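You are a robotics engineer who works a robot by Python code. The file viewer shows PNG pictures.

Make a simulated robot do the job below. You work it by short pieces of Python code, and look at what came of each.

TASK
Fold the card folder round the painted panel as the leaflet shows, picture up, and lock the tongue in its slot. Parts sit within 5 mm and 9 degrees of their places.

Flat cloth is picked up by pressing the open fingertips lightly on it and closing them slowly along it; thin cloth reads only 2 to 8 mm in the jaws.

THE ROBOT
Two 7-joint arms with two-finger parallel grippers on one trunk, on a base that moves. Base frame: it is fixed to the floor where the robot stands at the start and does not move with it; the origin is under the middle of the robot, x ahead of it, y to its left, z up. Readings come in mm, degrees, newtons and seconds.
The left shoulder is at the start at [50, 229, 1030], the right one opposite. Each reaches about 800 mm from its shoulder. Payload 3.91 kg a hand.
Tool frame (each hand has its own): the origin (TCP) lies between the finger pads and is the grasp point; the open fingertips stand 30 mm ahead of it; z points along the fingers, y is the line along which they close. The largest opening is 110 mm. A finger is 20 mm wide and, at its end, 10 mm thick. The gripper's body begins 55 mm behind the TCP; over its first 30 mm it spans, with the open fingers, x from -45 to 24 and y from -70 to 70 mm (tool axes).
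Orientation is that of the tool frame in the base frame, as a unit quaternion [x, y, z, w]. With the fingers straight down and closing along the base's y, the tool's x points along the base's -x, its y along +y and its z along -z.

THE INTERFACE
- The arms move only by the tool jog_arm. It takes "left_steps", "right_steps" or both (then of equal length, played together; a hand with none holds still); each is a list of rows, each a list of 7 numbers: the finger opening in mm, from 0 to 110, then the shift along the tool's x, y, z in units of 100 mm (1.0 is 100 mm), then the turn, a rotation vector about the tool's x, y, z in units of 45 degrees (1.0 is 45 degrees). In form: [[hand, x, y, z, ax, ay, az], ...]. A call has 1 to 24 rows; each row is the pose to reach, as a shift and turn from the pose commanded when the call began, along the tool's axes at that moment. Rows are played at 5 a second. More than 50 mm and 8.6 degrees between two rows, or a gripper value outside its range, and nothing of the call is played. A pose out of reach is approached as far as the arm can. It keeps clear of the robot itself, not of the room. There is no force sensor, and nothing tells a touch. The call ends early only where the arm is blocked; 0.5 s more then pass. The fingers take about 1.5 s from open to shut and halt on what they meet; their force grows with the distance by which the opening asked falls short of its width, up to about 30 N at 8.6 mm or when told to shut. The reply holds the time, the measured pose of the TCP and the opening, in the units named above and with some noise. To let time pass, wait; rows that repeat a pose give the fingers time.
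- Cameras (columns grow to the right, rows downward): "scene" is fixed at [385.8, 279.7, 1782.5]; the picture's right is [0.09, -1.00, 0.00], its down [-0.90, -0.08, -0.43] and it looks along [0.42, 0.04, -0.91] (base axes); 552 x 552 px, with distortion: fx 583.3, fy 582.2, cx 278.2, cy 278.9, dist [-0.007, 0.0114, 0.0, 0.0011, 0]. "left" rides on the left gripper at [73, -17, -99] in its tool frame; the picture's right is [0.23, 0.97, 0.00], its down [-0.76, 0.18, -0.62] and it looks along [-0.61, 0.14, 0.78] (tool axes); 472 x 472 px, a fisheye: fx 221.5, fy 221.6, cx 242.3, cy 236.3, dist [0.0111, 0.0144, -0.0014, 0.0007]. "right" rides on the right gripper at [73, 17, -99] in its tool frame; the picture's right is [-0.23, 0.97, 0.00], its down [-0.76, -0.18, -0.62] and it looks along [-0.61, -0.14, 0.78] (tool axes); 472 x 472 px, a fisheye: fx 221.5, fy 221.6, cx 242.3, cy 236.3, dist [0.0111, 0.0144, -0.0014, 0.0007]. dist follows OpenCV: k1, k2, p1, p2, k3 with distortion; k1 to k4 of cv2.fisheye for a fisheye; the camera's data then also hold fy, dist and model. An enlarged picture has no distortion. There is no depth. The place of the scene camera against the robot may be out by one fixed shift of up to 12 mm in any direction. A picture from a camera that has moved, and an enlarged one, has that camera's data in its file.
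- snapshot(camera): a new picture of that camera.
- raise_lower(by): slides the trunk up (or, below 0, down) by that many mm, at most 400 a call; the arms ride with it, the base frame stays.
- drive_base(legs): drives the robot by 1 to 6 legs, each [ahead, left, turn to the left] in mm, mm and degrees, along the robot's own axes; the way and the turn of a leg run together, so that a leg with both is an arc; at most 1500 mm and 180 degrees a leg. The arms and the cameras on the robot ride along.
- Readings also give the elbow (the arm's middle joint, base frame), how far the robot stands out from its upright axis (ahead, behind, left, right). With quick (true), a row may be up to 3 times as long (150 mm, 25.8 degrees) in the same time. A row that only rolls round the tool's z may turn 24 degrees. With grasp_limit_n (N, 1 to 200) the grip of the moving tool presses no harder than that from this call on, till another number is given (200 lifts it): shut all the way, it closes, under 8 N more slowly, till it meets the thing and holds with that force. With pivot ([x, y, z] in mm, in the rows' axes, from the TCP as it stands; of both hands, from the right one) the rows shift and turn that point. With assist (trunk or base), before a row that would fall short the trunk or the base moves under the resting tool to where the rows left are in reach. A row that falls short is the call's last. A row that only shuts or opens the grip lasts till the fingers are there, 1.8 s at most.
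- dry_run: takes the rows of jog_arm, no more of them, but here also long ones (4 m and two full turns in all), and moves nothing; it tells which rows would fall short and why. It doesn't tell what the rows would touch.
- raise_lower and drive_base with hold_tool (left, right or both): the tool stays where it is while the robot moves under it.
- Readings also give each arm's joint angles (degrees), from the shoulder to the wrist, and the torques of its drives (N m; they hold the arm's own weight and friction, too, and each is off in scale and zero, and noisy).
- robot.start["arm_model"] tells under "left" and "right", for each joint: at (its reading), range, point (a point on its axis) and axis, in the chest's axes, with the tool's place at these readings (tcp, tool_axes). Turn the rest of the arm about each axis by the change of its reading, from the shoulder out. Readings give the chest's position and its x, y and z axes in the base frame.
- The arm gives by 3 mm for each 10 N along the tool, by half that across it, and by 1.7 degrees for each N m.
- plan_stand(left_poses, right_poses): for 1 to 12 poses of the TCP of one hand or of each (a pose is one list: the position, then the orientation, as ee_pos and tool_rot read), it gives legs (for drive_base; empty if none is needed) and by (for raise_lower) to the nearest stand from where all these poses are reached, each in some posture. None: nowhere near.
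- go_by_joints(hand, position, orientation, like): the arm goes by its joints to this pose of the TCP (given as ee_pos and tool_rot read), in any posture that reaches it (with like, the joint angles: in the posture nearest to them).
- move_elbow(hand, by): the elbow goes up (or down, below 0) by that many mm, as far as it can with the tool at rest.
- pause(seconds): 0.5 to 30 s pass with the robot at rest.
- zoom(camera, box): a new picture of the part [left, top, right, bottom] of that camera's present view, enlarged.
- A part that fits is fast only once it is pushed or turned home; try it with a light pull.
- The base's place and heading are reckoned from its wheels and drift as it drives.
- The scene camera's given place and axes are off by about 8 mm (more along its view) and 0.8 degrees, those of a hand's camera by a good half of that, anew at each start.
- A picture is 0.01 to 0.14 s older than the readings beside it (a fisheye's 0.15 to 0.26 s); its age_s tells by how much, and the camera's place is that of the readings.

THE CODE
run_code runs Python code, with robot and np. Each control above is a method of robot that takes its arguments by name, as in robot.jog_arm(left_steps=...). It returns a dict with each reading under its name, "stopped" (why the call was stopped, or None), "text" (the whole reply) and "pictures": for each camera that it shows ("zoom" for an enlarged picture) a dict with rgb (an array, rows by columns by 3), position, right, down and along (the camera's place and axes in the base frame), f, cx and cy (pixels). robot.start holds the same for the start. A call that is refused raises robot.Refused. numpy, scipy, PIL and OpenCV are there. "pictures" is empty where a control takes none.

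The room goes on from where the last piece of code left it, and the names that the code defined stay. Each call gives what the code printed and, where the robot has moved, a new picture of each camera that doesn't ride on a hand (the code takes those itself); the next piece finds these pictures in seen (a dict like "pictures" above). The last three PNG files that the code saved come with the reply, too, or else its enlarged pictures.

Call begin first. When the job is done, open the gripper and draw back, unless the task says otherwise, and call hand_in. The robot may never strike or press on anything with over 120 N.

Request:
begin()

```text
The code runs in /workdir/runs/start0.
clock: 0.0
left_ee_pos: [362.9, 323.0, 1070.7]
left_tool_rot: [-0.001, 1.0, 0.0, 0.001]
left_gripper_width: 110.4
left_joint angles: [-10.0, 128.0, 31.3, 105.9, 130.9, -94.4, 31.8]
left_joint torques: [6.58, 6.7, 3.34, -1.89, -0.01, -0.01, -0.03]
left_elbow: [100.8, 469.4, 1222.3]
right_ee_pos: [415.3, -43.5, 1060.0]
right_tool_rot: [0.001, 1.0, 0.0, 0.0]
right_gripper_width: 110.1
right_joint angles: [105.5, 17.1, -69.0, 88.6, -74.3, 115.2, -102.1]
right_joint torques: [13.4, 1.71, 4.92, -0.92, 0.14, -0.1, 0.05]
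right_elbow: [336.6, -299.7, 1119.0]
trunk travel left (down, up): [-250.0, 253.0]
robot x, y, heading: [-1.9, -2.0, 0.1]
stands out: [459.0, 295.0, 541.0, 369.0]
chest position: [0.7, 0.1, 1030.2]
chest axes: [[1.0, 0.0, 0.0], [0.0, 1.0, 0.0], [0.0, 0.0, 1.0]]
at 0 s; pictures: scene
```

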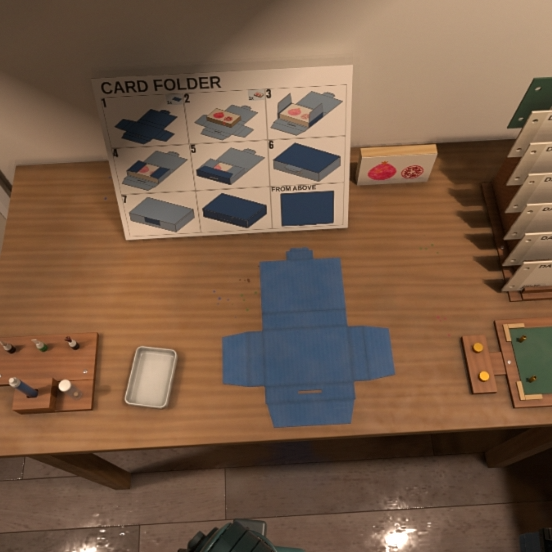

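```python
from PIL import Image
import json
def save(p,name):
    Image.fromarray(p['rgb']).save(name)
r=robot.zoom(camera='scene',box=[85,55,365,250]); save(r['pictures']['zoom'],'a.png'); print(r['text'])
r=robot.zoom(camera='scene',box=[205,235,410,440]); save(r['pictures']['zoom'],'b.png')
r=robot.zoom(camera='scene',box=[340,120,460,210]); save(r['pictures']['zoom'],'c.png')
print({k:v for k,v in r['pictures']['zoom'].items() if k!='rgb'})
print(robot.start.keys()); print(robot.start['arm_model'])
```

```text
1.97 times; it has an f, cx and cy of its own
{'position': array([ 385.8,  279.7, 1782.5]), 'right': array([ 0.0922, -0.9957,  0.    ]), 'down': array([-0.9011, -0.0834, -0.4254]), 'along': array([ 0.4236,  0.0392, -0.905 ]), 'f': 2682.9, 'cx': -284.0, 'cy': 800.9, 'age_s': 0.114}
dict_keys(['stopped', 'text', 'clock', 'left_ee_pos', 'left_tool_rot', 'left_gripper_width', 'left_joint angles', 'left_joint torques', 'left_elbow', 'right_ee_pos', 'right_tool_rot', 'right_gripper_width', 'right_joint angles', 'right_joint torques', 'right_elbow', 'trunk travel left (down, up)', 'robot x, y, heading', 'stands out', 'chest position', 'chest axes', 'pictures', 'arm_model'])
{'left': {'at': [-9.99, 127.99, 31.33, 105.92, 130.86, -94.44, 31.79], 'range': [[-66.0, 170.0], [-23.0, 147.0], [-147.0, 147.0], [2.0, 144.0], [-164.0, 164.0], [-115.0, 115.0], [-172.0, 172.0]], 'point': [[50.0, 164.6, 0.0], [50.0, 229.0, 0.0], [59.9, 302.3, 56.4], [101.4, 466.9, 193.0], [189.8, 430.0, 213.7], [362.8, 323.1, 229.8], [362.9, 323.1, 174.8]], 'axis': [[0.0, -1.0, 0.0], [0.9848, 0.0, -0.1736], [-0.1068, -0.7882, -0.6061], [0.3952, 0.5257, -0.7533], [-0.848, 0.524, -0.0792], [-0.5256, -0.8507, -0.0011], [-0.0021, 0.0, 1.0]], 'slides': [False, False, False, False, False, False, False],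 'tcp': [363.2, 323.1, 39.8], 'tool_axes': [[-1.0, -0.0015, -0.0021], [-0.0015, 1.0, 0.0], [0.0021, 0.0, -1.0]]}, 'right': {'at': [105.49, 17.06, -68.95, 88.62, -74.28, 115.16, -102.11], 'range': [[-66.0, 170.0], [-23.0, 147.0], [-147.0, 147.0], [2.0, 144.0], [-164.0, 164.0], [-115.0, 115.0], [-172.0, 172.0]], 'point': [[50.0, -164.6, 0.0], [50.0, -229.0, 0.0], [135.7, -256.3, 23.7], [339.0, -302.1, 87.5], [375.5, -223.4, 133.2], [414.3, -42.9, 220.0], [414.3, -42.9, 165.0]], 'axis': [[0.0, -1.0, 0.0], [0.267, 0.0, -0.9637], [0.9213, -0.2934, 0.2553], [-0.3507, -0.3433, 0.8713], [0.19, 0.8849, 0.4252], [-0.9777, 0.2099, 0.0001], [-0.0001, 0.0, -1.0]], 'slides': [False, False, False, False, False, False, False], 'tcp': [414.3, -42.9, 30.0], 'tool_axes': [[-1.0, 0.0001, 0.0001], [0.0001, 1.0, 0.0], [-0.0001, 0.0, -1.0]]}}
at 0 s; pictures: a.png, b.png, c.png
```

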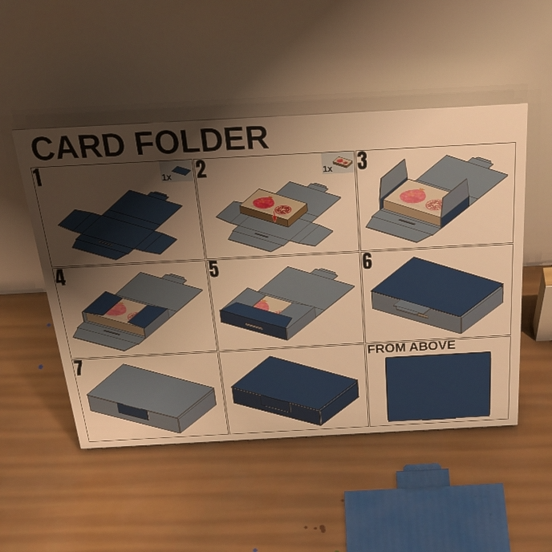

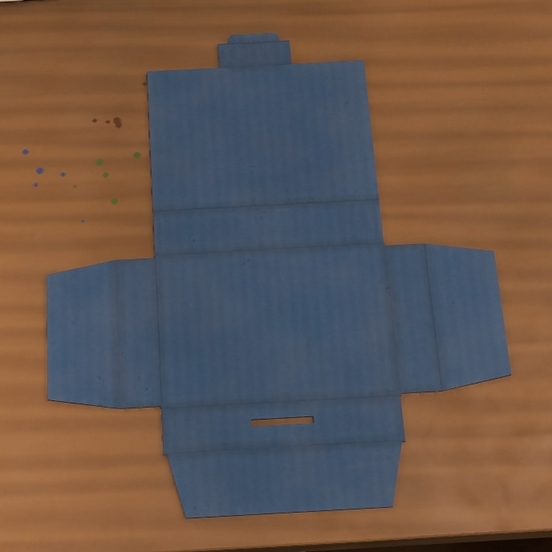

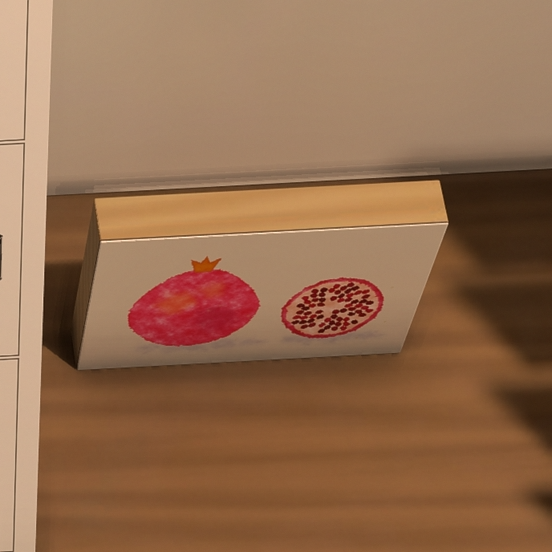

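```python
def zs(box,cam='scene'):
    return robot.zoom(camera=cam,box=box)['pictures']['zoom']
def montage(ps,name,n=2):
    ims=[p['rgb'] if isinstance(p,dict) else p for p in ps]
    h=max(i.shape[0] for i in ims); w=max(i.shape[1] for i in ims)
    rows=(len(ims)+n-1)//n
    M=np.zeros((rows*h,n*w,3),np.uint8)
    for k,i in enumerate(ims):
        M[k//n*h:k//n*h+i.shape[0],k%n*w:k%n*w+i.shape[1]]=i
    Image.fromarray(M).save(name)
montage([zs([100,85,192,150]),zs([185,80,277,145]),zs([262,80,354,145]),zs([105,130,197,195])],'a.png')
montage([zs([185,130,277,195]),zs([262,125,354,190]),zs([115,180,207,245]),zs([190,175,282,240])],'b.png')
montage([zs([260,235,350,280]),zs([270,370,360,430])],'c.png')
```

```text
at 0 s; pictures: a.png, b.png, c.png
```

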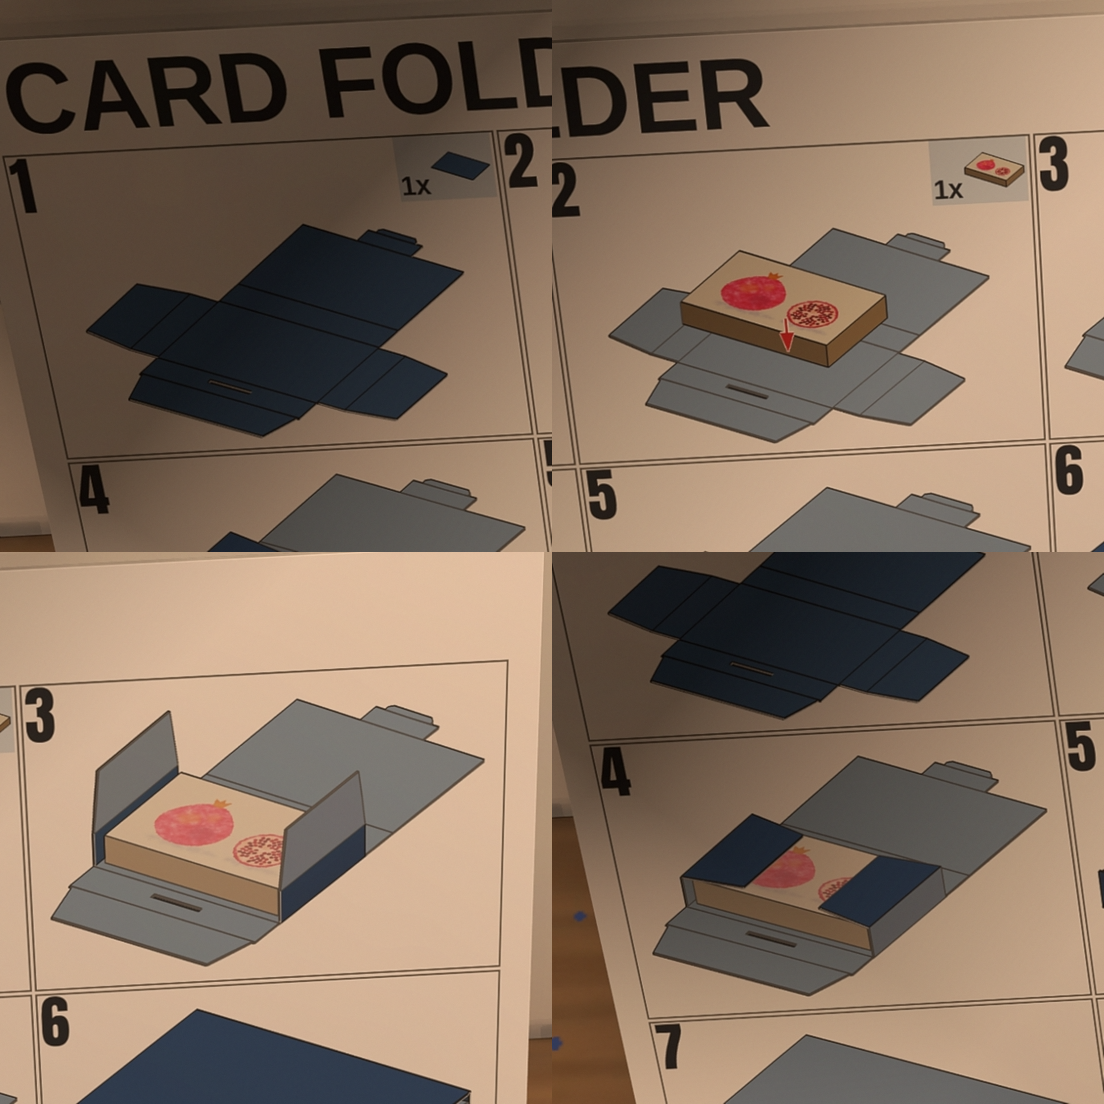

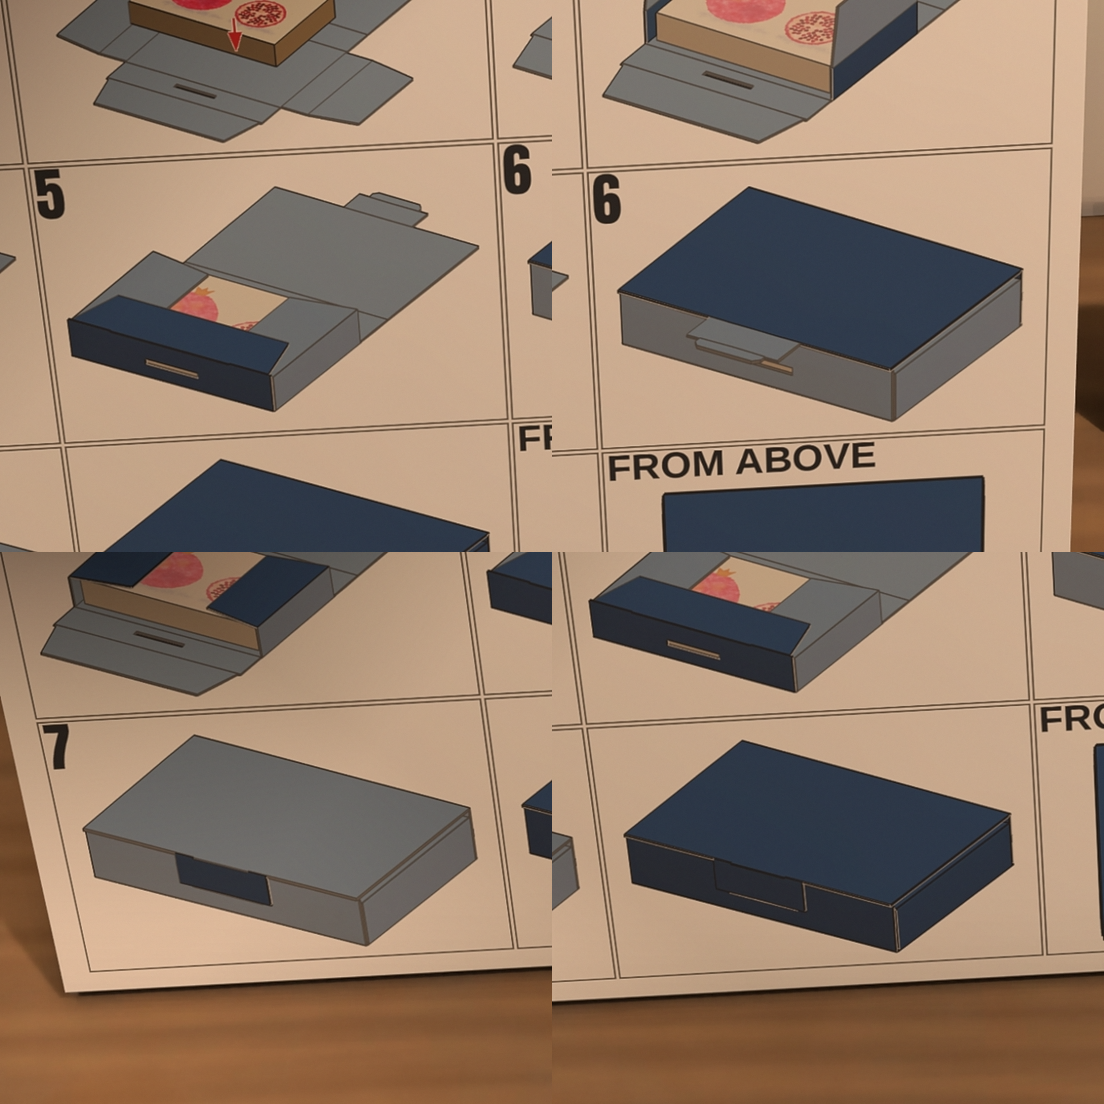

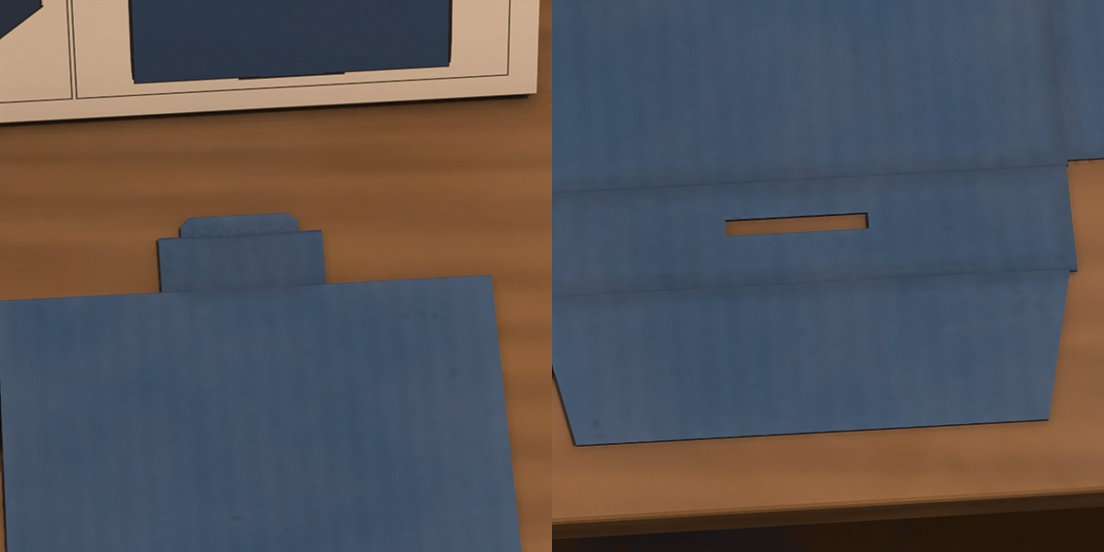

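```python
import cv2
from scipy.spatial.transform import Rotation as Rot
L=robot.snapshot(camera='left'); R=robot.snapshot(camera='right')
pl=L['pictures']['left']; pr=R['pictures']['right']
print({k:v for k,v in pl.items() if k!='rgb'})
print({k:v for k,v in robot.start['pictures']['scene'].items() if k!='rgb'})
print(L.keys())
montage([cv2.resize(pl['rgb'],None,fx=1.6,fy=1.6),cv2.resize(pr['rgb'],None,fx=1.6,fy=1.6)],'a.png')
```

```text
{'position': array([ 289.1,  306.1, 1168.7]), 'right': array([-0.2286,  0.9735, -0.    ]), 'down': array([0.7597, 0.1784, 0.6254]), 'along': array([ 0.6088,  0.143 , -0.7803]), 'f': 221.5, 'cx': 242.3, 'cy': 236.3, 'fy': 221.6, 'dist': array([ 0.0111,  0.0144, -0.0014,  0.0007]), 'model': 'fisheye', 'age_s': 0.18}
{'position': array([ 385.8,  279.7, 1782.5]), 'right': array([ 0.0922, -0.9957,  0.    ]), 'down': array([-0.9011, -0.0834, -0.4254]), 'along': array([ 0.4236,  0.0392, -0.905 ]), 'f': 583.3, 'cx': 278.2, 'cy': 278.9, 'fy': 582.2, 'dist': array([-0.007 ,  0.0114,  0.    ,  0.0011,  0.    ]), 'model': 'radial', 'age_s': 0.114}
dict_keys(['stopped', 'text', 'taken', 'pictures'])
at 0 s; pictures: a.png
```

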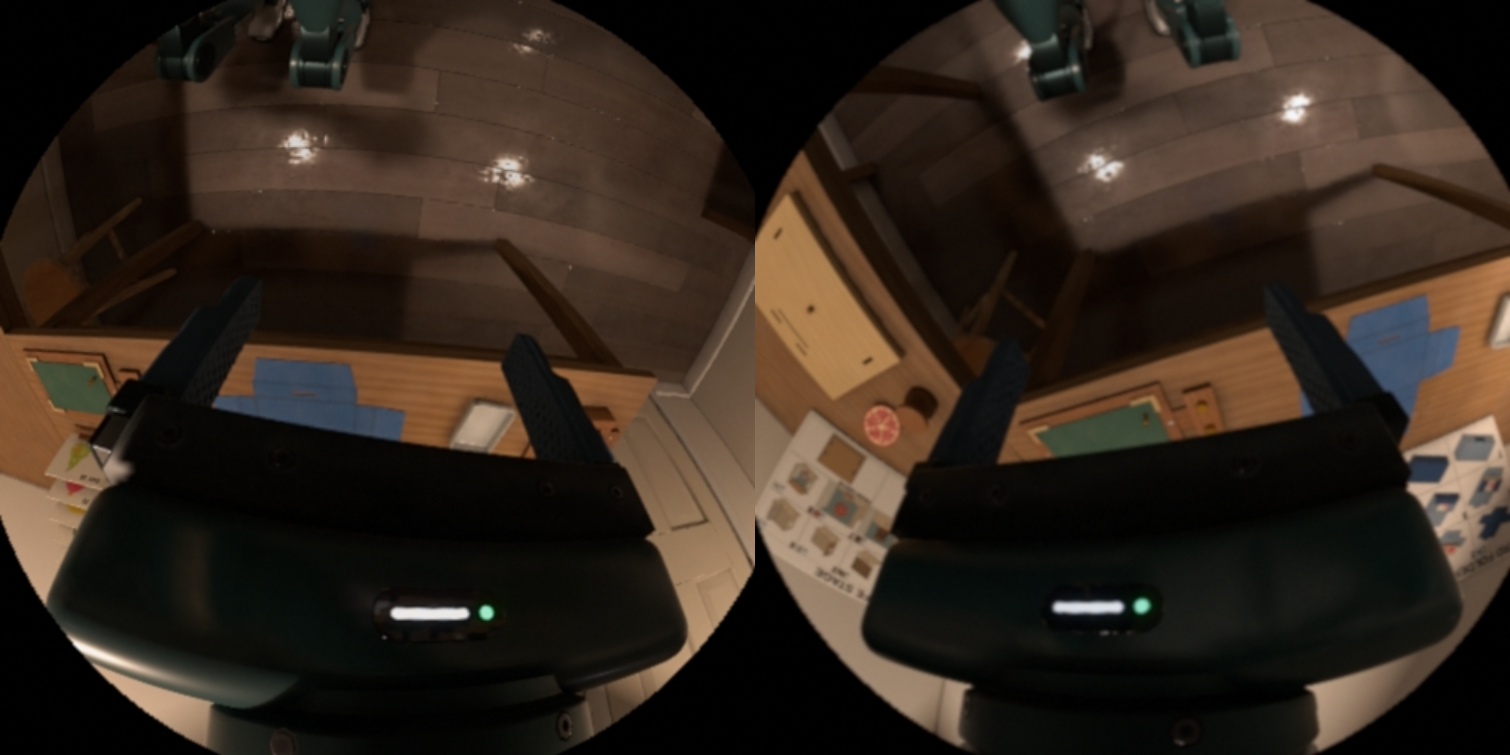

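```python
def ray(p,u,v):
    f=p['f']; fy=p.get('fy',f)
    x=(u-p['cx'])/f; y=(v-p['cy'])/fy
    m=p.get('model')
    if m=='fisheye':
        k=p['dist']; td=np.hypot(x,y); t=td
        for _ in range(20):
            g=t*(1+k[0]*t**2+k[1]*t**4+k[2]*t**6+k[3]*t**8)-td
            dg=1+3*k[0]*t**2+5*k[1]*t**4+7*k[2]*t**6+9*k[3]*t**8
            t-=g/dg
        s=np.sin(t)/max(td,1e-9)
        d=np.array([x*s,y*s,np.cos(t)])
    elif m=='radial':
        K=np.array([[f,0,p['cx']],[0,fy,p['cy']],[0,0,1]])
        q=cv2.undistortPoints(np.array([[[u,v]]],float),K,np.array(p['dist'],float))[0,0]
        d=np.array([q[0],q[1],1])
    else: d=np.array([x,y,1])
    w=d[0]*np.array(p['right'])+d[1]*np.array(p['down'])+d[2]*np.array(p['along'])
    return np.array(p['position'],float),w/np.linalg.norm(w)
def proj(p,P):
    d=np.array(P,float)-p['position']; c=np.array([d@p['right'],d@p['down'],d@p['along']])
    f=p['f']; fy=p.get('fy',f); m=p.get('model')
    if m=='fisheye':
        k=p['dist']; r=np.hypot(c[0],c[1]); t=np.arctan2(r,c[2])
        td=t*(1+k[0]*t**2+k[1]*t**4+k[2]*t**6+k[3]*t**8)
        return np.array([p['cx']+f*td*c[0]/max(r,1e-9),p['cy']+fy*td*c[1]/max(r,1e-9)])
    x,y=c[0]/c[2],c[1]/c[2]
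    if m=='radial':
        k1,k2,p1,p2,k3=p['dist']; r2=x*x+y*y; s=1+k1*r2+k2*r2*r2+k3*r2**3
        x,y=x*s+2*p1*x*y+p2*(r2+2*x*x), y*s+p1*(r2+2*y*y)+2*p2*x*y
    return np.array([p['cx']+f*x,p['cy']+fy*y])
def onz(p,u,v,z):
    o,d=ray(p,u,v); return o+d*(z-o[2])/d[2]
def tri(obs):
    A=np.zeros((3,3)); b=np.zeros(3); rs=[]
    for p,u,v in obs:
        o,d=ray(p,u,v); M=np.eye(3)-np.outer(d,d); A+=M; b+=M@o; rs.append((o,M))
    X=np.linalg.solve(A,b)
    return X,[round(float(np.linalg.norm(M@(X-o))),1) for o,M in rs]
np.set_printoptions(precision=1,suppress=True)
zl=zs([130,200,270,290],'left'); zr=zs([340,160,460,280],'right'); zc=zs([205,235,410,440])
montage([zl,zr,zc],'a.png',3)
```

```text
at 0 s; pictures: a.png
```

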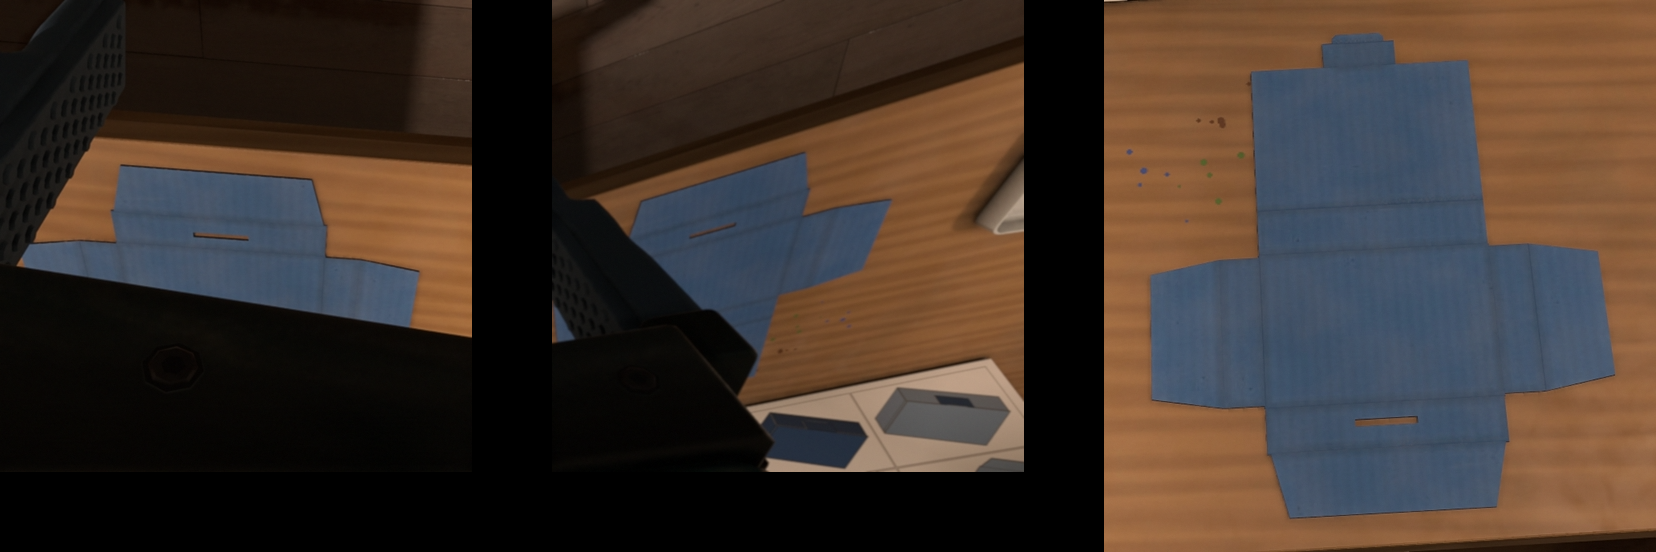

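```python
print(tri([(zl,312,180),(zr,805-552,153),(zc,1289-1104,518)]))
print(tri([(zl,121,165),(zr,641-552,201),(zc,1496-1104,507)]))
print(tri([(zl,419,271),(zr,891-552,199),(zc,1152-1104,400)]))
print(tri([(zl,312,180),(zr,805-552,153)]))
print(tri([(zl,121,165),(zr,641-552,201)]))
print(tri([(zl,419,271),(zr,891-552,199)]))
```

```text
(array([570.7, 313.7, 796.8]), [7.8, 1.9, 9.3])
(array([588.7, 187.5, 795.8]), [6.9, 4.7, 11.0])
(array([636.6, 407.2, 796.1]), [7.3, 2.0, 8.3])
(array([573.9, 321.6, 790.2]), [0.1, 0.1])
(array([589. , 193.8, 792.5]), [0.3, 0.3])
(array([641.3, 416.4, 789. ]), [1.0, 1.0])
at 0 s; pictures: none, as the robot has not moved
```

```python
ZT=790
pts={'front_L':(185,518),'front_R':(392,507),'fw_top_L':(163,455),'fw_top_R':(405,441),'base_fL':(161,406),'base_fR':(401,393),'base_bL':(155,258),'base_bR':(384,245),'lid_bL':(153,211),'lid_bR':(378,199),'lid_fL':(147,72),'lid_fR':(364,60),
'tabL0':(220,67),'tabR0':(291,64),'tabL1':(218,44),'tabR1':(289,41),'tipL':(233,35),'tipR':(274,33),'slotL0':(251,419),'slotL1':(251,427),'slotR0':(313,416),'slotR1':(314,423),
'Lflap_f':(48,400),'Lflap_b':(47,275),'Lwall_f':(121,408),'Lwall_b':(116,260),'Rflap_f':(511,375),'Rflap_b':(494,252),'Rwall_f':(441,391),'Rwall_b':(426,244)}
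W={k:onz(zc,*v,ZT) for k,v in pts.items()}
o=(W['base_fL']+W['base_fR']+W['base_bL']+W['base_bR'])/4
ey=W['base_fL']-W['base_fR']+W['base_bL']-W['base_bR']; ey/=np.linalg.norm(ey); ex=np.array([ey[1],-ey[0],0])
print(o,np.degrees(np.arctan2(ex[1],ex[0])))
for k,v in W.items(): print(k,v,np.array([(v-o)@ex,(v-o)@ey]))
zp=zs([340,120,460,210])
a=onz(zp,79,369,ZT); b=onz(zp,401,352,ZT); print(a,b,np.linalg.norm(a-b))
for h in [80,90,100,110]:
    print(h,onz(zp,101,240,ZT+h),onz(zp,448,223,ZT+h),onz(zp,95,198,ZT+h),onz(zp,440,181,ZT+h))
sc=robot.start['pictures']['scene']
for uv in [(0,457),(551,427),(17,165),(500,140),(126,240),(348,228),(462,337),(497,393),(180,350),(165,408),(480,185),(505,300)]:
    print(uv,onz(sc,*uv,ZT))
```

```text
[705.7 257.7 790. ] 8.591251290797931
front_L [574.6 305.  790. ] [-122.6   66.3]
front_R [593.3 176.4 790. ] [-123.3  -63.6]
fw_top_L [612.6 322.7 790. ] [-82.4  78.2]
fw_top_R [635.8 169.7 790. ] [-82.3 -76.5]
base_fL [644.  327.2 790. ] [-50.6  77.9]
base_fR [666.8 173.4 790. ] [-51.  -77.5]
base_bL [744.3 341.5 790. ] [50.6 77.1]
base_bR [767.8 188.6 790. ] [ 51.  -77.5]
lid_bL [777.9 346.4 790. ] [84.6 76.9]
lid_bR [800.9 194.1 790. ] [ 84.6 -77.1]
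lid_fL [883.1 361.7 790. ] [190.9  76.3]
lid_fR [906.9 208.7 790. ] [191.5 -78.5]
tabL0 [891.8 310.4 790. ] [191.9  24.3]
tabR0 [898.9 260.3 790. ] [191.4 -26.3]
tabL1 [910.1 313.4 790. ] [210.4  24.6]
tabR1 [917.2 262.9 790. ] [209.9 -26.4]
tipL [918.4 303.3 790. ] [217.1  13.4]
tipR [922.7 274.1 790. ] [217.  -16.2]
slotL0 [640.9 268.7 790. ] [-62.4  20.6]
slotL1 [635.7 268.3 790. ] [-67.6  21. ]
slotR0 [646.5 229.2 790. ] [-62.8 -19.3]
slotR1 [642.  228.3 790. ] [-67.4 -19.5]
Lflap_f [641.2 400.2 790. ] [-42.5 150.6]
Lflap_b [725.6 412.2 790. ] [ 42.8 149.8]
Lwall_f [640.3 352.7 790. ] [-50.5 103.7]
Lwall_b [740.5 367.4 790. ] [ 50.7 103.3]
Rflap_f [685.4 102.7 790. ] [ -43.3 -150.2]
Rflap_b [769.6 114.7 790. ] [  41.8 -150.9]
Rwall_f [670.6 147.7 790. ] [ -51.2 -103.5]
Rwall_b [771.1 160.5 790. ] [  50.1 -105.9]
[1075.3  182.3  790. ] [1097.5   40.4  790. ] 143.65600316200292
80 [1084.9  183.3  870. ] [1107.    39.1  870. ] [1106.3  186.4  870. ] [1128.6   41.9  870. ]
90 [1077.2  184.3  880. ] [1099.1   41.7  880. ] [1098.4  187.5  880. ] [1120.5   44.5  880. ]
100 [1069.6  185.4  890. ] [1091.2   44.3  890. ] [1090.5  188.5  890. ] [1112.3   47.1  890. ]
110 [1061.9  186.4  900. ] [1083.3   47.   900. ] [1082.6  189.5  900. ] [1104.2   49.7  900. ]
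(0, 457) [484.8 749.3 790. ]
(551, 427) [ 618.4 -158.5  790. ]
(17, 165) [1060.9  886.8  790. ]
(500, 140) [1217.9 -114.8  790. ]
(126, 240) [906.4 625.  790. ]
(348, 228) [973.  196.6 790. ]
(462, 337) [765.8 -16.5 790. ]
(497, 393) [668.5 -72.2 790. ]
(180, 350) [694.8 483.8 790. ]
(165, 408) [590.1 492.4 790. ]
(480, 185) [1098.8  -66.4  790. ]
(505, 300) [846.  -98.6 790. ]
at 0 s; pictures: 020_zoom.png
```

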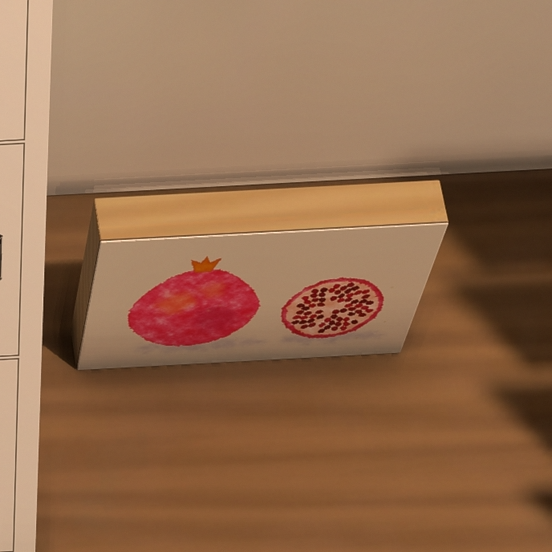

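```python
TH=np.radians(8.6); O=np.array([705.7,257.7,0]); EX=np.array([np.cos(TH),np.sin(TH),0]); EY=np.array([-np.sin(TH),np.cos(TH),0]); EZ=np.array([0,0,1.])
def Rz_y(z,y):
    z=np.array(z,float); z/=np.linalg.norm(z); y=np.array(y,float); y=y-z*(y@z); y/=np.linalg.norm(y); return np.column_stack([np.cross(y,z),y,z])
def quat(Rm): return [float(v) for v in Rot.from_matrix(Rm).as_quat()]
Pp=np.array([1100,90,870.])
for y in [EX,-EX]:
    print(robot.plan_stand(right_poses=[list(Pp)+quat(Rz_y(-EZ,y))])['text'])
    print(robot.plan_stand(left_poses=[list(Pp)+quat(Rz_y(-EZ,y))])['text'])
z1=zs([80,0,260,120],'left'); z2=zs([120,0,330,120],'right'); z3=zs([130,450,400,552])
montage([(np.clip((z['rgb']/255.)**0.6,0,1)*255).astype(np.uint8) for z in [z1,z2,z3]],'a.png',3)
```

```text
legs: [[375.0, 0.0, 0.0], [0.0, 0.0, 90.0]]
by: 0.0
legs: [[375.0, 0.0, 0.0], [0.0, 0.0, -60.0]]
by: 0.0
legs: [[375.0, 0.0, 0.0], [0.0, 0.0, 90.0]]
by: 0.0
legs: [[375.0, 0.0, 0.0], [0.0, 0.0, -60.0]]
by: 0.0
at 0 s; pictures: scene, a.png
```

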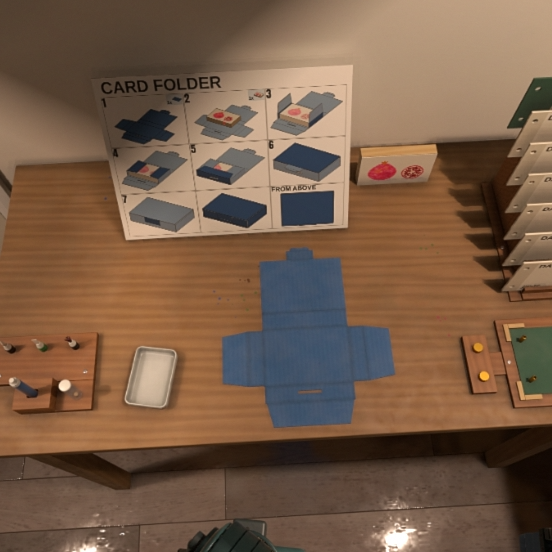

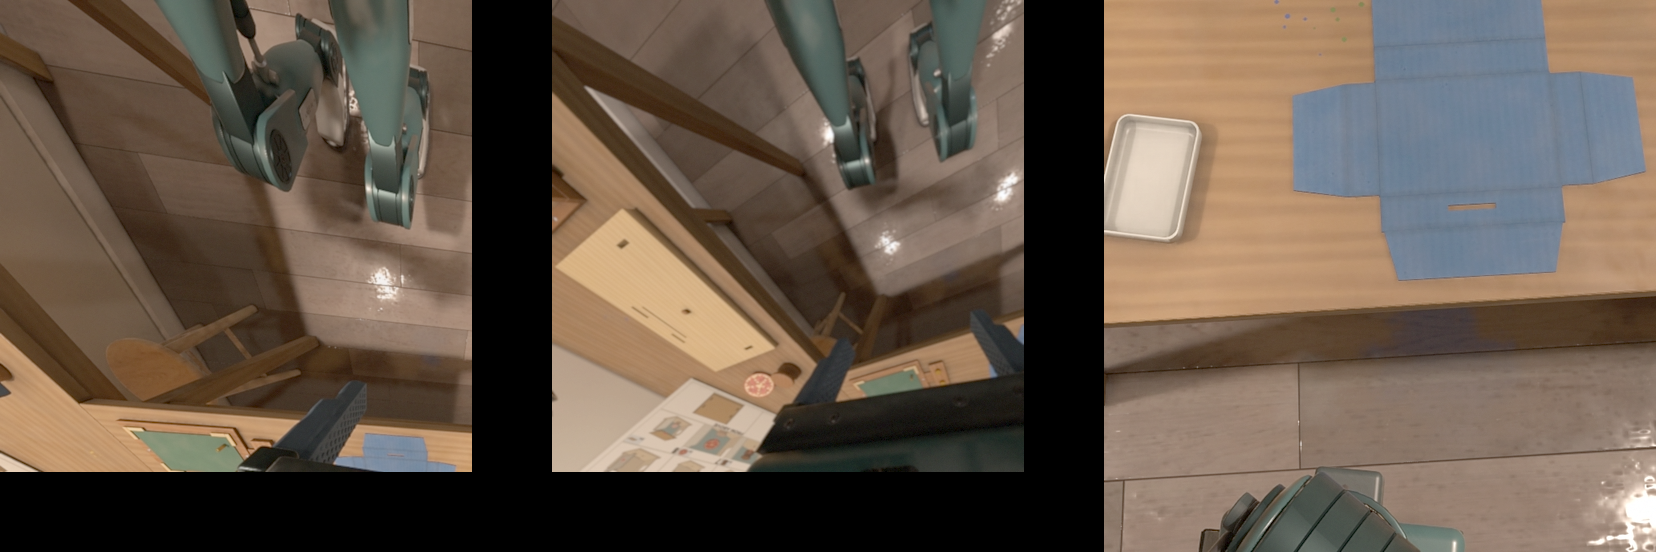

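```python
S={}; CMD={}; GR={'left':110.,'right':110.}
def upd(r):
    for k,v in r.items():
        if k not in('pictures','text'): S[k]=v
    return r
def meas(h): return np.array(S[h+'_ee_pos'],float),Rot.from_quat(S[h+'_tool_rot']).as_matrix()
def sync(hs=('left','right')):
    for h in hs: CMD[h]=meas(h)
def T2W(p): return O+p[0]*EX+p[1]*EY+p[2]*EZ
def W2T(p): d=np.array(p)-O; return np.array([d@EX,d@EY,d[2]])
def RT(): return np.column_stack([EX,EY,EZ])
upd(robot.start)
x0,y0,h0=S['robot x, y, heading']
tg=T2W([-450,0,0])
r=upd(robot.drive_base(legs=[[float(tg[0]-x0),float(tg[1]-y0),0],[0,0,8.5]])); print(r['text']); sync()
```

```text
clock: 3.0
left_ee_pos: [580.8, 562.5, 1069.6]
left_tool_rot: [-0.071, 0.997, 0.0, 0.001]
left_gripper_width: 110.4
left_joint angles: [-10.0, 128.0, 31.3, 105.9, 130.9, -94.4, 31.8]
left_joint torques: [5.96, 7.09, 3.39, -1.97, 0.0, -0.07, -0.03]
left_elbow: [298.8, 670.5, 1223.1]
right_ee_pos: [682.5, 208.9, 1059.4]
right_tool_rot: [-0.07, 0.998, -0.001, 0.0]
right_gripper_width: 110.1
right_joint angles: [105.5, 17.0, -69.0, 88.6, -74.3, 115.2, -102.1]
right_joint torques: [13.2, 2.09, 5.12, -0.6, 0.15, -0.2, 0.05]
right_elbow: [644.8, -57.3, 1116.8]
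trunk travel left (down, up): [-250.0, 253.0]
robot x, y, heading: [269.8, 191.0, 8.0]
stands out: [459.0, 295.0, 541.0, 369.0]
chest position: [266.6, 193.4, 1030.0]
chest axes: [[0.9901, 0.1405, 0.0], [-0.1405, 0.9901, 0.0003], [0.0, -0.0003, 1.0]]
at 3 s; pictures: scene
```

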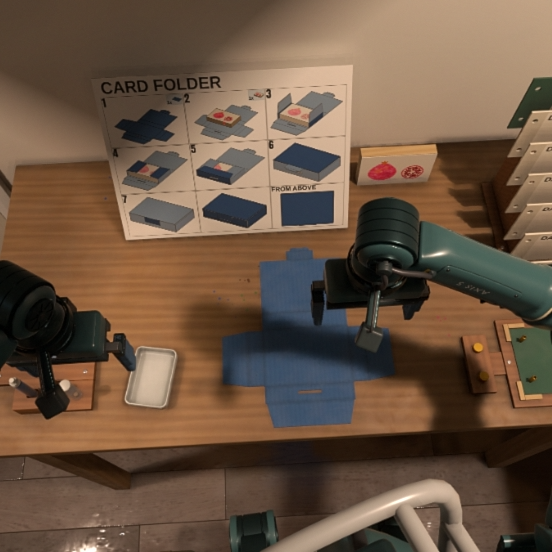

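```python
from scipy.optimize import least_squares
AM=robot.start['arm_model']
def chest():
    return np.array(S['chest position'],float),np.array(S['chest axes'],float).T
def fk(h,q,ch=None,full=False):
    m=AM[h]; Rm=np.eye(3); t=np.zeros(3); pts=[]
    for i in range(7):
        p=np.array(m['point'][i]); a=np.array(m['axis'][i]); a=a/np.linalg.norm(a)
        pts.append(Rm@p+t)
        Ri=Rot.from_rotvec(a*np.radians(q[i]-m['at'][i])).as_matrix()
        t=Rm@(p-Ri@p)+t; Rm=Rm@Ri
    P=Rm@np.array(m['tcp'])+t; Rt=Rm@np.array(m['tool_axes']).T
    c,C=ch if ch is not None else chest()
    if full: return C@P+c,C@Rt,[C@p+c for p in pts]
    return C@P+c,C@Rt
for h in ['left','right']:
    print(fk(h,S[h+'_joint angles'])[0],S[h+'_ee_pos'])
def ik(h,P,Rm,q0,ch=None,w=0.02):
    rg=np.array(AM[h]['range']); q0=np.clip(np.array(q0,float),rg[:,0]+3.1,rg[:,1]-3.1)
    def f(q):
        p,r=fk(h,q,ch); return np.r_[p-P,Rot.from_matrix(r@Rm.T).as_rotvec()*200,w*(q-q0)]
    s=least_squares(f,q0,bounds=(rg[:,0]+3,rg[:,1]-3),max_nfev=60)
    return s.x,float(np.linalg.norm(f(s.x)[:6]))
def interp(P0,R0,P1,R1,n):
    rv=Rot.from_matrix(R0.T@R1).as_rotvec()
    return [(P0+(P1-P0)*k/n,R0@Rot.from_rotvec(rv*k/n).as_matrix()) for k in range(1,n+1)]
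def nsteps(P0,R0,P1,R1,ds,da):
    return int(max(1,np.ceil(np.linalg.norm(P1-P0)/ds),np.ceil(np.degrees(Rot.from_matrix(R0.T@R1).magnitude())/da)))
def mkrows(h,poses,gs,base=None):
    P0,R0=base if base is not None else CMD[h]
    return [[float(g)]+[float(v) for v in R0.T@(P-P0)/100]+[float(v) for v in np.degrees(Rot.from_matrix(R0.T@Rm).as_rotvec())/45] for (P,Rm),g in zip(poses,gs)]
def path(h,wps,ds=30,da=7):
    # wps in table frame: (p,R,g) ; None keeps
    P0,R0=CMD[h]; g0=GR[h]; out=[]
    for w in wps:
        p,Rm=w[0],w[1]; g=w[2] if len(w)>2 and w[2] is not None else g0
        P1=P0 if p is None else T2W(p); R1=R0 if Rm is None else RT()@Rm
        n=nsteps(P0,R0,P1,R1,ds,da)
        out+=[(P,Q,g) for P,Q in interp(P0,R0,P1,R1,n)]
        P0,R0,g0=P1,R1,g
    return out
def play(paths,verbose=True,**kw):
    n=max(len(v) for v in paths.values())
    for h in paths: paths[h]=paths[h]+[paths[h][-1]]*(n-len(paths[h]))
    ok=True
    for i in range(0,n,22):
        args={}
        for h,v in paths.items():
            ch=v[i:i+22]; args[h+'_steps']=mkrows(h,[(c[0],c[1]) for c in ch],[c[2] for c in ch])
        r=upd(robot.jog_arm(**args,**kw))
        for h,v in paths.items():
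            c=v[i:i+22][-1]; CMD[h]=(c[0],c[1]); GR[h]=c[2]
        if r['stopped']:
            print('STOPPED',r['stopped']); print(r['text']); sync(list(paths)); ok=False; break
    if verbose:
        for h in paths: rep(h)
    return ok
def rep(h):
    P,Rm=meas(h); Pc,Rc=CMD[h]
    print(h,'T',W2T(P),'err',RT().T@(P-Pc),'aerr %.1f'%np.degrees(Rot.from_matrix(Rc.T@Rm).magnitude()),'grip',S[h+'_gripper_width'],'q',np.array(S[h+'_joint angles']).round(0),'elbowT',W2T(S[h+'_elbow']).round(0))
def mv(h,*wps,ds=30,da=7,**kw): return play({h:path(h,wps,ds,da)},**kw)
def dry(h,*wps):
    P0,R0=CMD[h]; ps=[]
    for w in wps:
        P0=P0 if w[0] is None else T2W(w[0]); R0=R0 if w[1] is None else RT()@w[1]; ps.append((P0,R0))
    print(robot.dry_run(**{h+'_steps':mkrows(h,ps,[GR[h]]*len(ps))})['text'])
def snap(c): return robot.snapshot(camera=c)['pictures'][c]
def up(p,s=1.6,gam=0.8):
    a=p['rgb'] if isinstance(p,dict) else p
    a=(np.clip((a/255.)**gam,0,1)*255).astype(np.uint8)
    return cv2.resize(a,None,fx=s,fy=s,interpolation=cv2.INTER_CUBIC)
pl=snap('left'); pr=snap('right'); montage([up(pl),up(pr)],'a.png')
```

```text
[ 580.9  564.3 1069.8] [580.8, 562.5, 1069.6]
[ 682.8  209.3 1059.8] [682.5, 208.9, 1059.4]
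at 3 s; pictures: a.png
```

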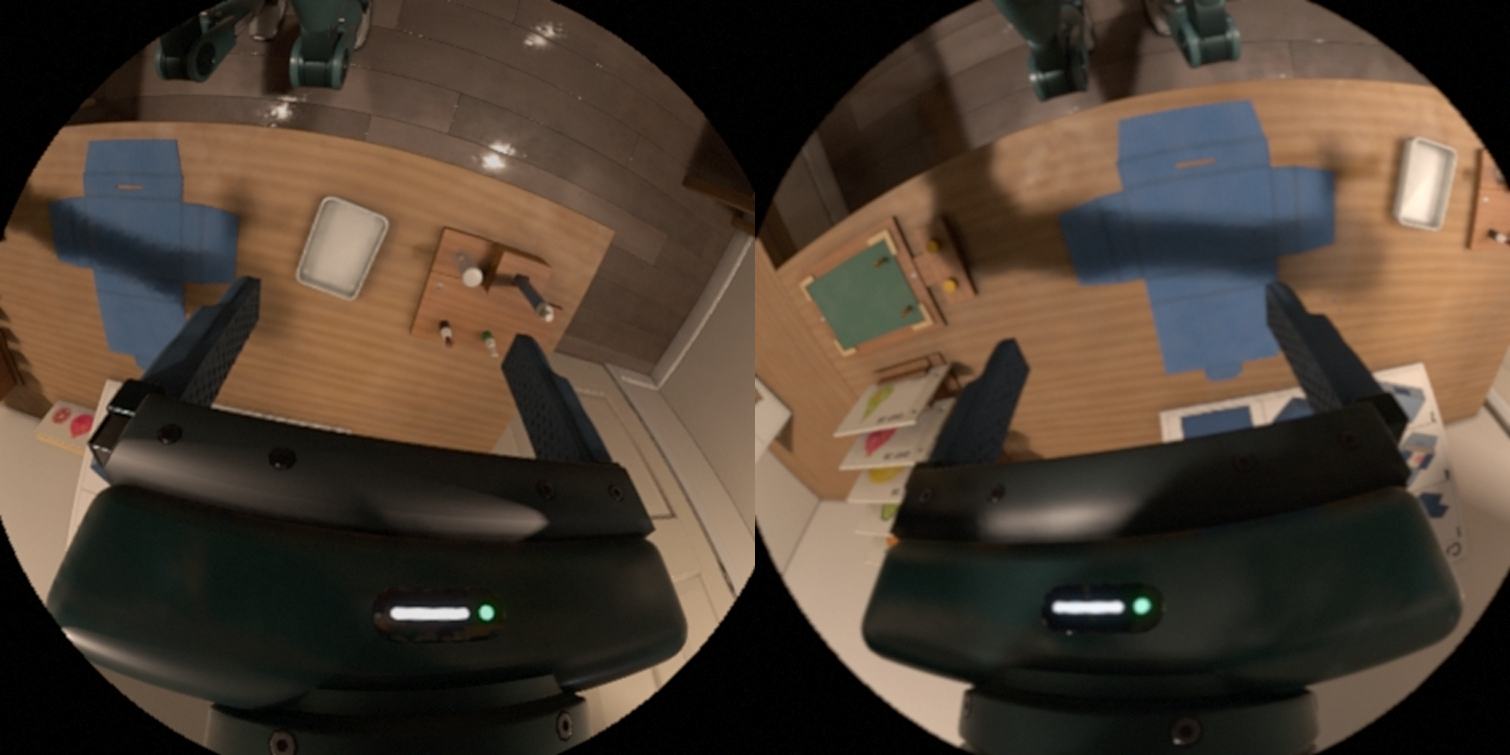

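```python
def RD(yaw=0,pitch=0,roll=0):
    # fingers down, camera toward robot at yaw 0; pitch>0 points fingers toward +x (before yaw); roll>0 toward +y
    return Rot.from_euler('z',yaw,degrees=True).as_matrix()@Rot.from_euler('x',roll,degrees=True).as_matrix()@Rot.from_euler('y',-pitch,degrees=True).as_matrix()@np.diag([-1.,1,-1])
CAL={'left':np.zeros(6),'right':np.zeros(6)}
def tag(p,c):
    p=dict(p); p['cam']=c
    if c!='scene': p['tool']=meas(c)
    return p
def cor(p,cal=None):
    c=p['cam']; k=CAL.get(c) if cal is None else cal
    if k is None: return p
    q=dict(p); Rt=p['tool'][1] if c!='scene' else np.eye(3)
    D=Rot.from_rotvec(Rt@np.radians(k[3:])).as_matrix()
    q['position']=p['position']+Rt@k[:3]
    for a in('right','down','along'): q[a]=D@p[a]
    return q
def snap(c): return tag(robot.snapshot(camera=c)['pictures'][c],c)
def zs(box,cam='scene'): return tag(robot.zoom(camera=cam,box=[float(b) for b in box])['pictures']['zoom'],cam)
def look(c,pT,half=40,full=None):
    p=full if full is not None else snap(c)
    u,v=proj(cor(p),T2W(pT)); n=p['rgb'].shape[0]
    u=min(max(u,half),n-half); v=min(max(v,half),n-half)
    return zs([round(u-half),round(v-half),round(u+half),round(v+half)],c)
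dry('right',([-30,-60,900],RD(0,0)),([-100,-120,850],RD(0,30)))
mv('right',([-10,-30,920],RD(0,0)))
pr=snap('right'); z=look('right',[0,0,790],100)
print({k:v for k,v in z.items() if k not in('rgb','tool')}); print({k:v for k,v in pr.items() if k not in('rgb','tool')})
montage([up(pr),up(z)],'a.png')
```

```text
every row is in reach
right T [-11.4 -26.6 921.1] err [-1.4  3.4  1.1] aerr 0.2 grip 110.1 q [ 100.   19.  -87.   95.  -80.   95. -104.] elbowT [-103. -311. 1083.]
{'position': array([ 624.4,  234.6, 1021. ]), 'right': array([ 0.1,  1. , -0. ]), 'down': array([ 0.8, -0.1,  0.6]), 'along': array([ 0.6, -0.1, -0.8]), 'f': 370.3, 'cx': 160.0, 'cy': 425.4, 'age_s': 0.231, 'cam': 'right'}
{'position': array([ 624.4,  234.6, 1021. ]), 'right': array([ 0.1,  1. , -0. ]), 'down': array([ 0.8, -0.1,  0.6]), 'along': array([ 0.6, -0.1, -0.8]), 'f': 221.5, 'cx': 242.3, 'cy': 236.3, 'fy': 221.6, 'dist': array([ 0.,  0., -0.,  0.]), 'model': 'fisheye', 'age_s': 0.231, 'cam': 'right'}
at 4 s; pictures: scene, a.png
```

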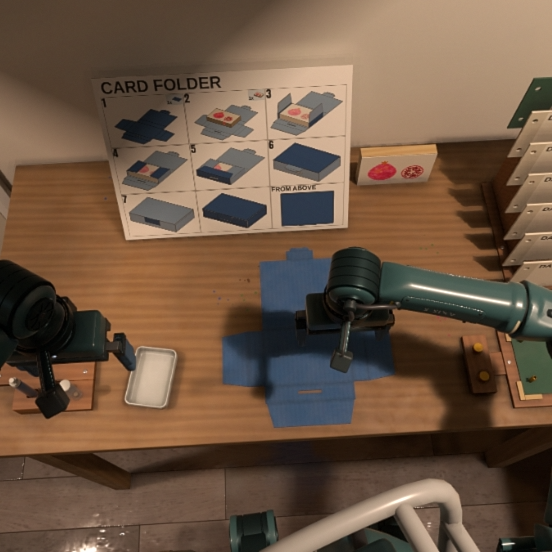

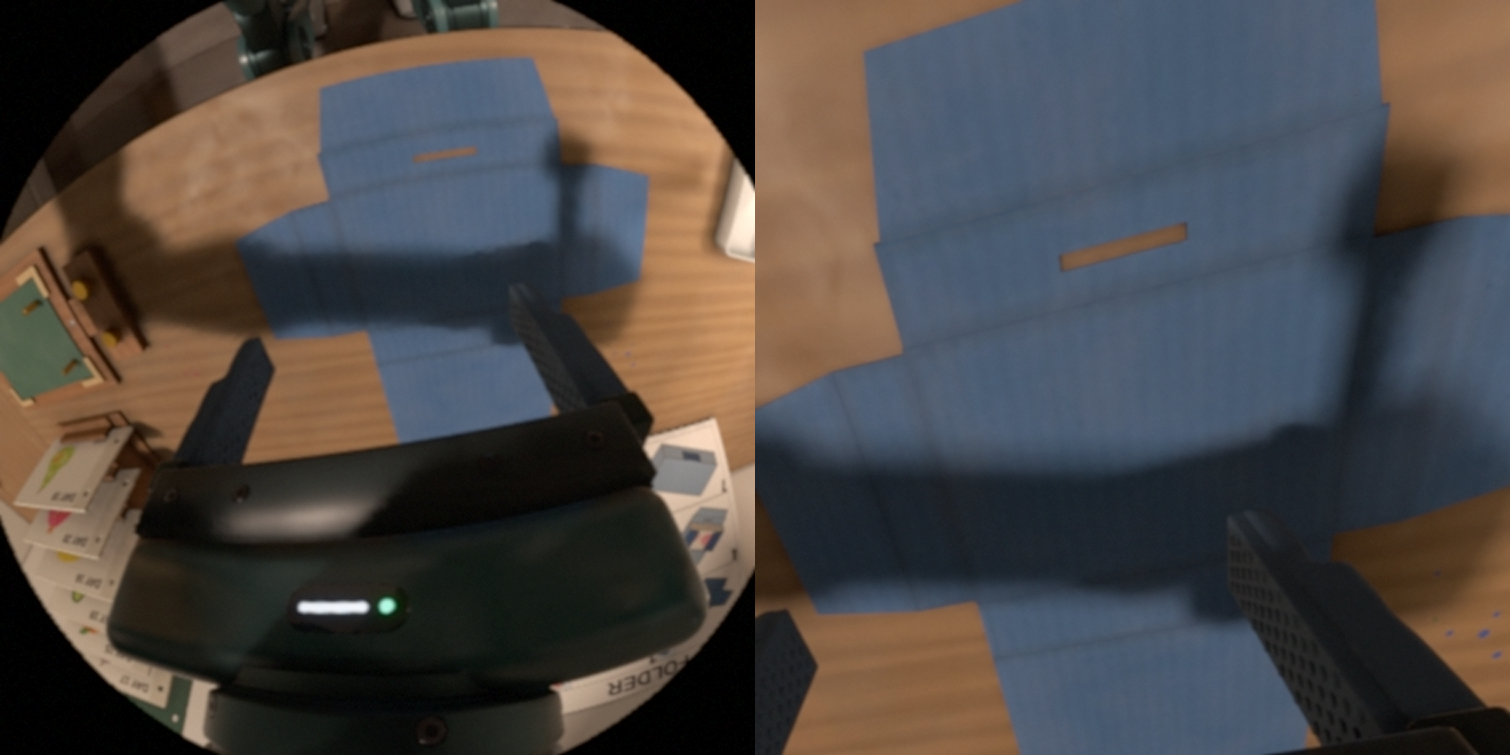

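```python
for i in range(5):
    r=upd(robot.pause(seconds=0.5)); print(W2T(r['right_ee_pos']),W2T(r['left_ee_pos']),r['right_tool_rot'],r['robot x, y, heading'],r['chest position'],r['right_joint torques'])
print(r['text'])
```

```text
[-11.4 -26.8 921. ] [ -77.9  320.4 1069.5] [-0.075, 0.997, -0.001, 0.001] [269.8, 191.1, 8.0] [266.3, 193.8, 1031.7] [14.16, 2.06, 5.78, -0.56, 0.16, -0.07, 0.05]
[-11.4 -26.9 921.1] [ -77.9  320.4 1069.5] [-0.075, 0.997, -0.001, 0.001] [269.8, 191.1, 8.0] [266.3, 193.8, 1031.7] [14.07, 1.74, 5.67, -0.62, 0.15, -0.1, 0.05]
[-11.4 -26.9 921.2] [ -77.9  320.4 1069.5] [-0.075, 0.997, -0.001, 0.001] [269.8, 191.1, 8.0] [266.3, 193.8, 1031.7] [13.92, 1.47, 5.66, -0.63, 0.16, -0.09, 0.04]
[-11.4 -26.9 921.2] [ -77.9  320.4 1069.5] [-0.075, 0.997, -0.001, 0.001] [269.8, 191.1, 8.0] [266.3, 193.8, 1031.7] [13.89, 1.42, 5.72, -0.55, 0.15, -0.11, 0.04]
[-11.4 -26.9 921.1] [ -77.9  320.4 1069.5] [-0.075, 0.997, -0.001, 0.001] [269.8, 191.1, 8.0] [266.3, 193.8, 1031.7] [13.91, 1.5, 5.72, -0.6, 0.14, -0.1, 0.04]
clock: 7.0
left_ee_pos: [580.8, 562.9, 1069.5]
left_tool_rot: [-0.071, 0.997, 0.0, 0.001]
left_gripper_width: 110.4
left_joint angles: [-10.0, 127.9, 31.3, 106.0, 130.8, -94.4, 31.8]
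left_joint torques: [6.51, 6.65, 3.27, -1.89, -0.02, -0.02, -0.05]
left_elbow: [298.8, 670.5, 1223.1]
right_ee_pos: [698.5, 229.4, 921.1]
right_tool_rot: [-0.075, 0.997, -0.001, 0.001]
right_gripper_width: 110.1
right_joint angles: [99.7, 19.1, -87.1, 95.1, -80.3, 95.3, -103.8]
right_joint torques: [13.91, 1.5, 5.72, -0.6, 0.14, -0.1, 0.04]
right_elbow: [650.6, -65.6, 1082.6]
trunk travel left (down, up): [-250.0, 253.0]
robot x, y, heading: [269.8, 191.1, 8.0]
stands out: [478.0, 295.0, 542.0, 367.0]
chest position: [266.3, 193.8, 1031.7]
chest axes: [[0.9901, 0.1407, 0.0], [-0.1407, 0.9901, 0.0], [0.0, 0.0, 1.0]]
at 7 s; pictures: scene
```

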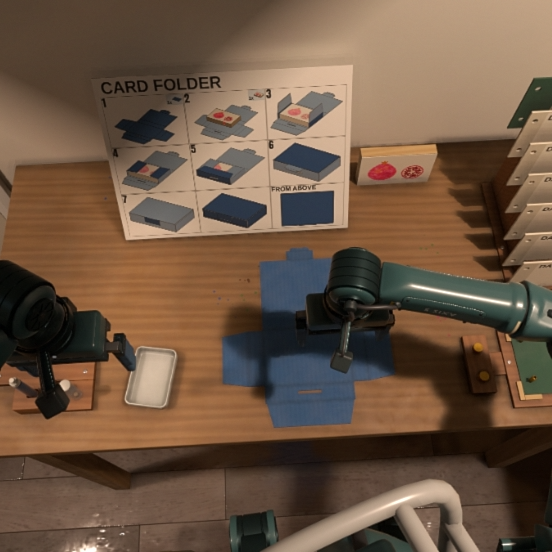

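```python
VIEWS=[]
def view(h):
    upd(robot.pause(seconds=0.5)); p=snap(h); VIEWS.append(p); return p
view('right')
for w in [([60,-30,940],RD(0,0)),([60,0,930],RD(40,0)),([20,-90,920],RD(40,15)),([0,-40,900],RD(-30,0)),([40,-20,960],RD(0,-20))]:
    mv('right',w); view('right')
montage([up(v,1) for v in VIEWS],'a.png',3)
```

```text
right T [ 60.4 -28.4 942.4] err [0.4 1.6 2.4] aerr 0.2 grip 110.1 q [ 101.   13.  -88.   75.  -81.   98. -118.] elbowT [ -95. -284. 1093.]
right T [ 60.9   2.2 930.7] err [0.9 2.2 0.7] aerr 0.2 grip 110.1 q [  99.    8.  -87.   71.  -83.   97. -157.] elbowT [ -89. -254. 1079.]
right T [ 20.4 -90.6 921.3] err [ 0.4 -0.6  1.3] aerr 0.3 grip 110.1 q [  97.   36.  -84.  106.  -90.   84. -150.] elbowT [-136. -399. 1064.]
right T [ -0.  -39.  900.8] err [-0.   1.   0.8] aerr 0.2 grip 110.1 q [ 97.  21. -89.  95. -83.  93. -76.] elbowT [-105. -322. 1069.]
right T [ 38.3 -19.5 959.8] err [-1.7  0.5 -0.2] aerr 0.2 grip 110.1 q [ 104.    6.  -92.   58.  -61.  108. -125.] elbowT [ -92. -242. 1101.]
at 18 s; pictures: scene, a.png
```

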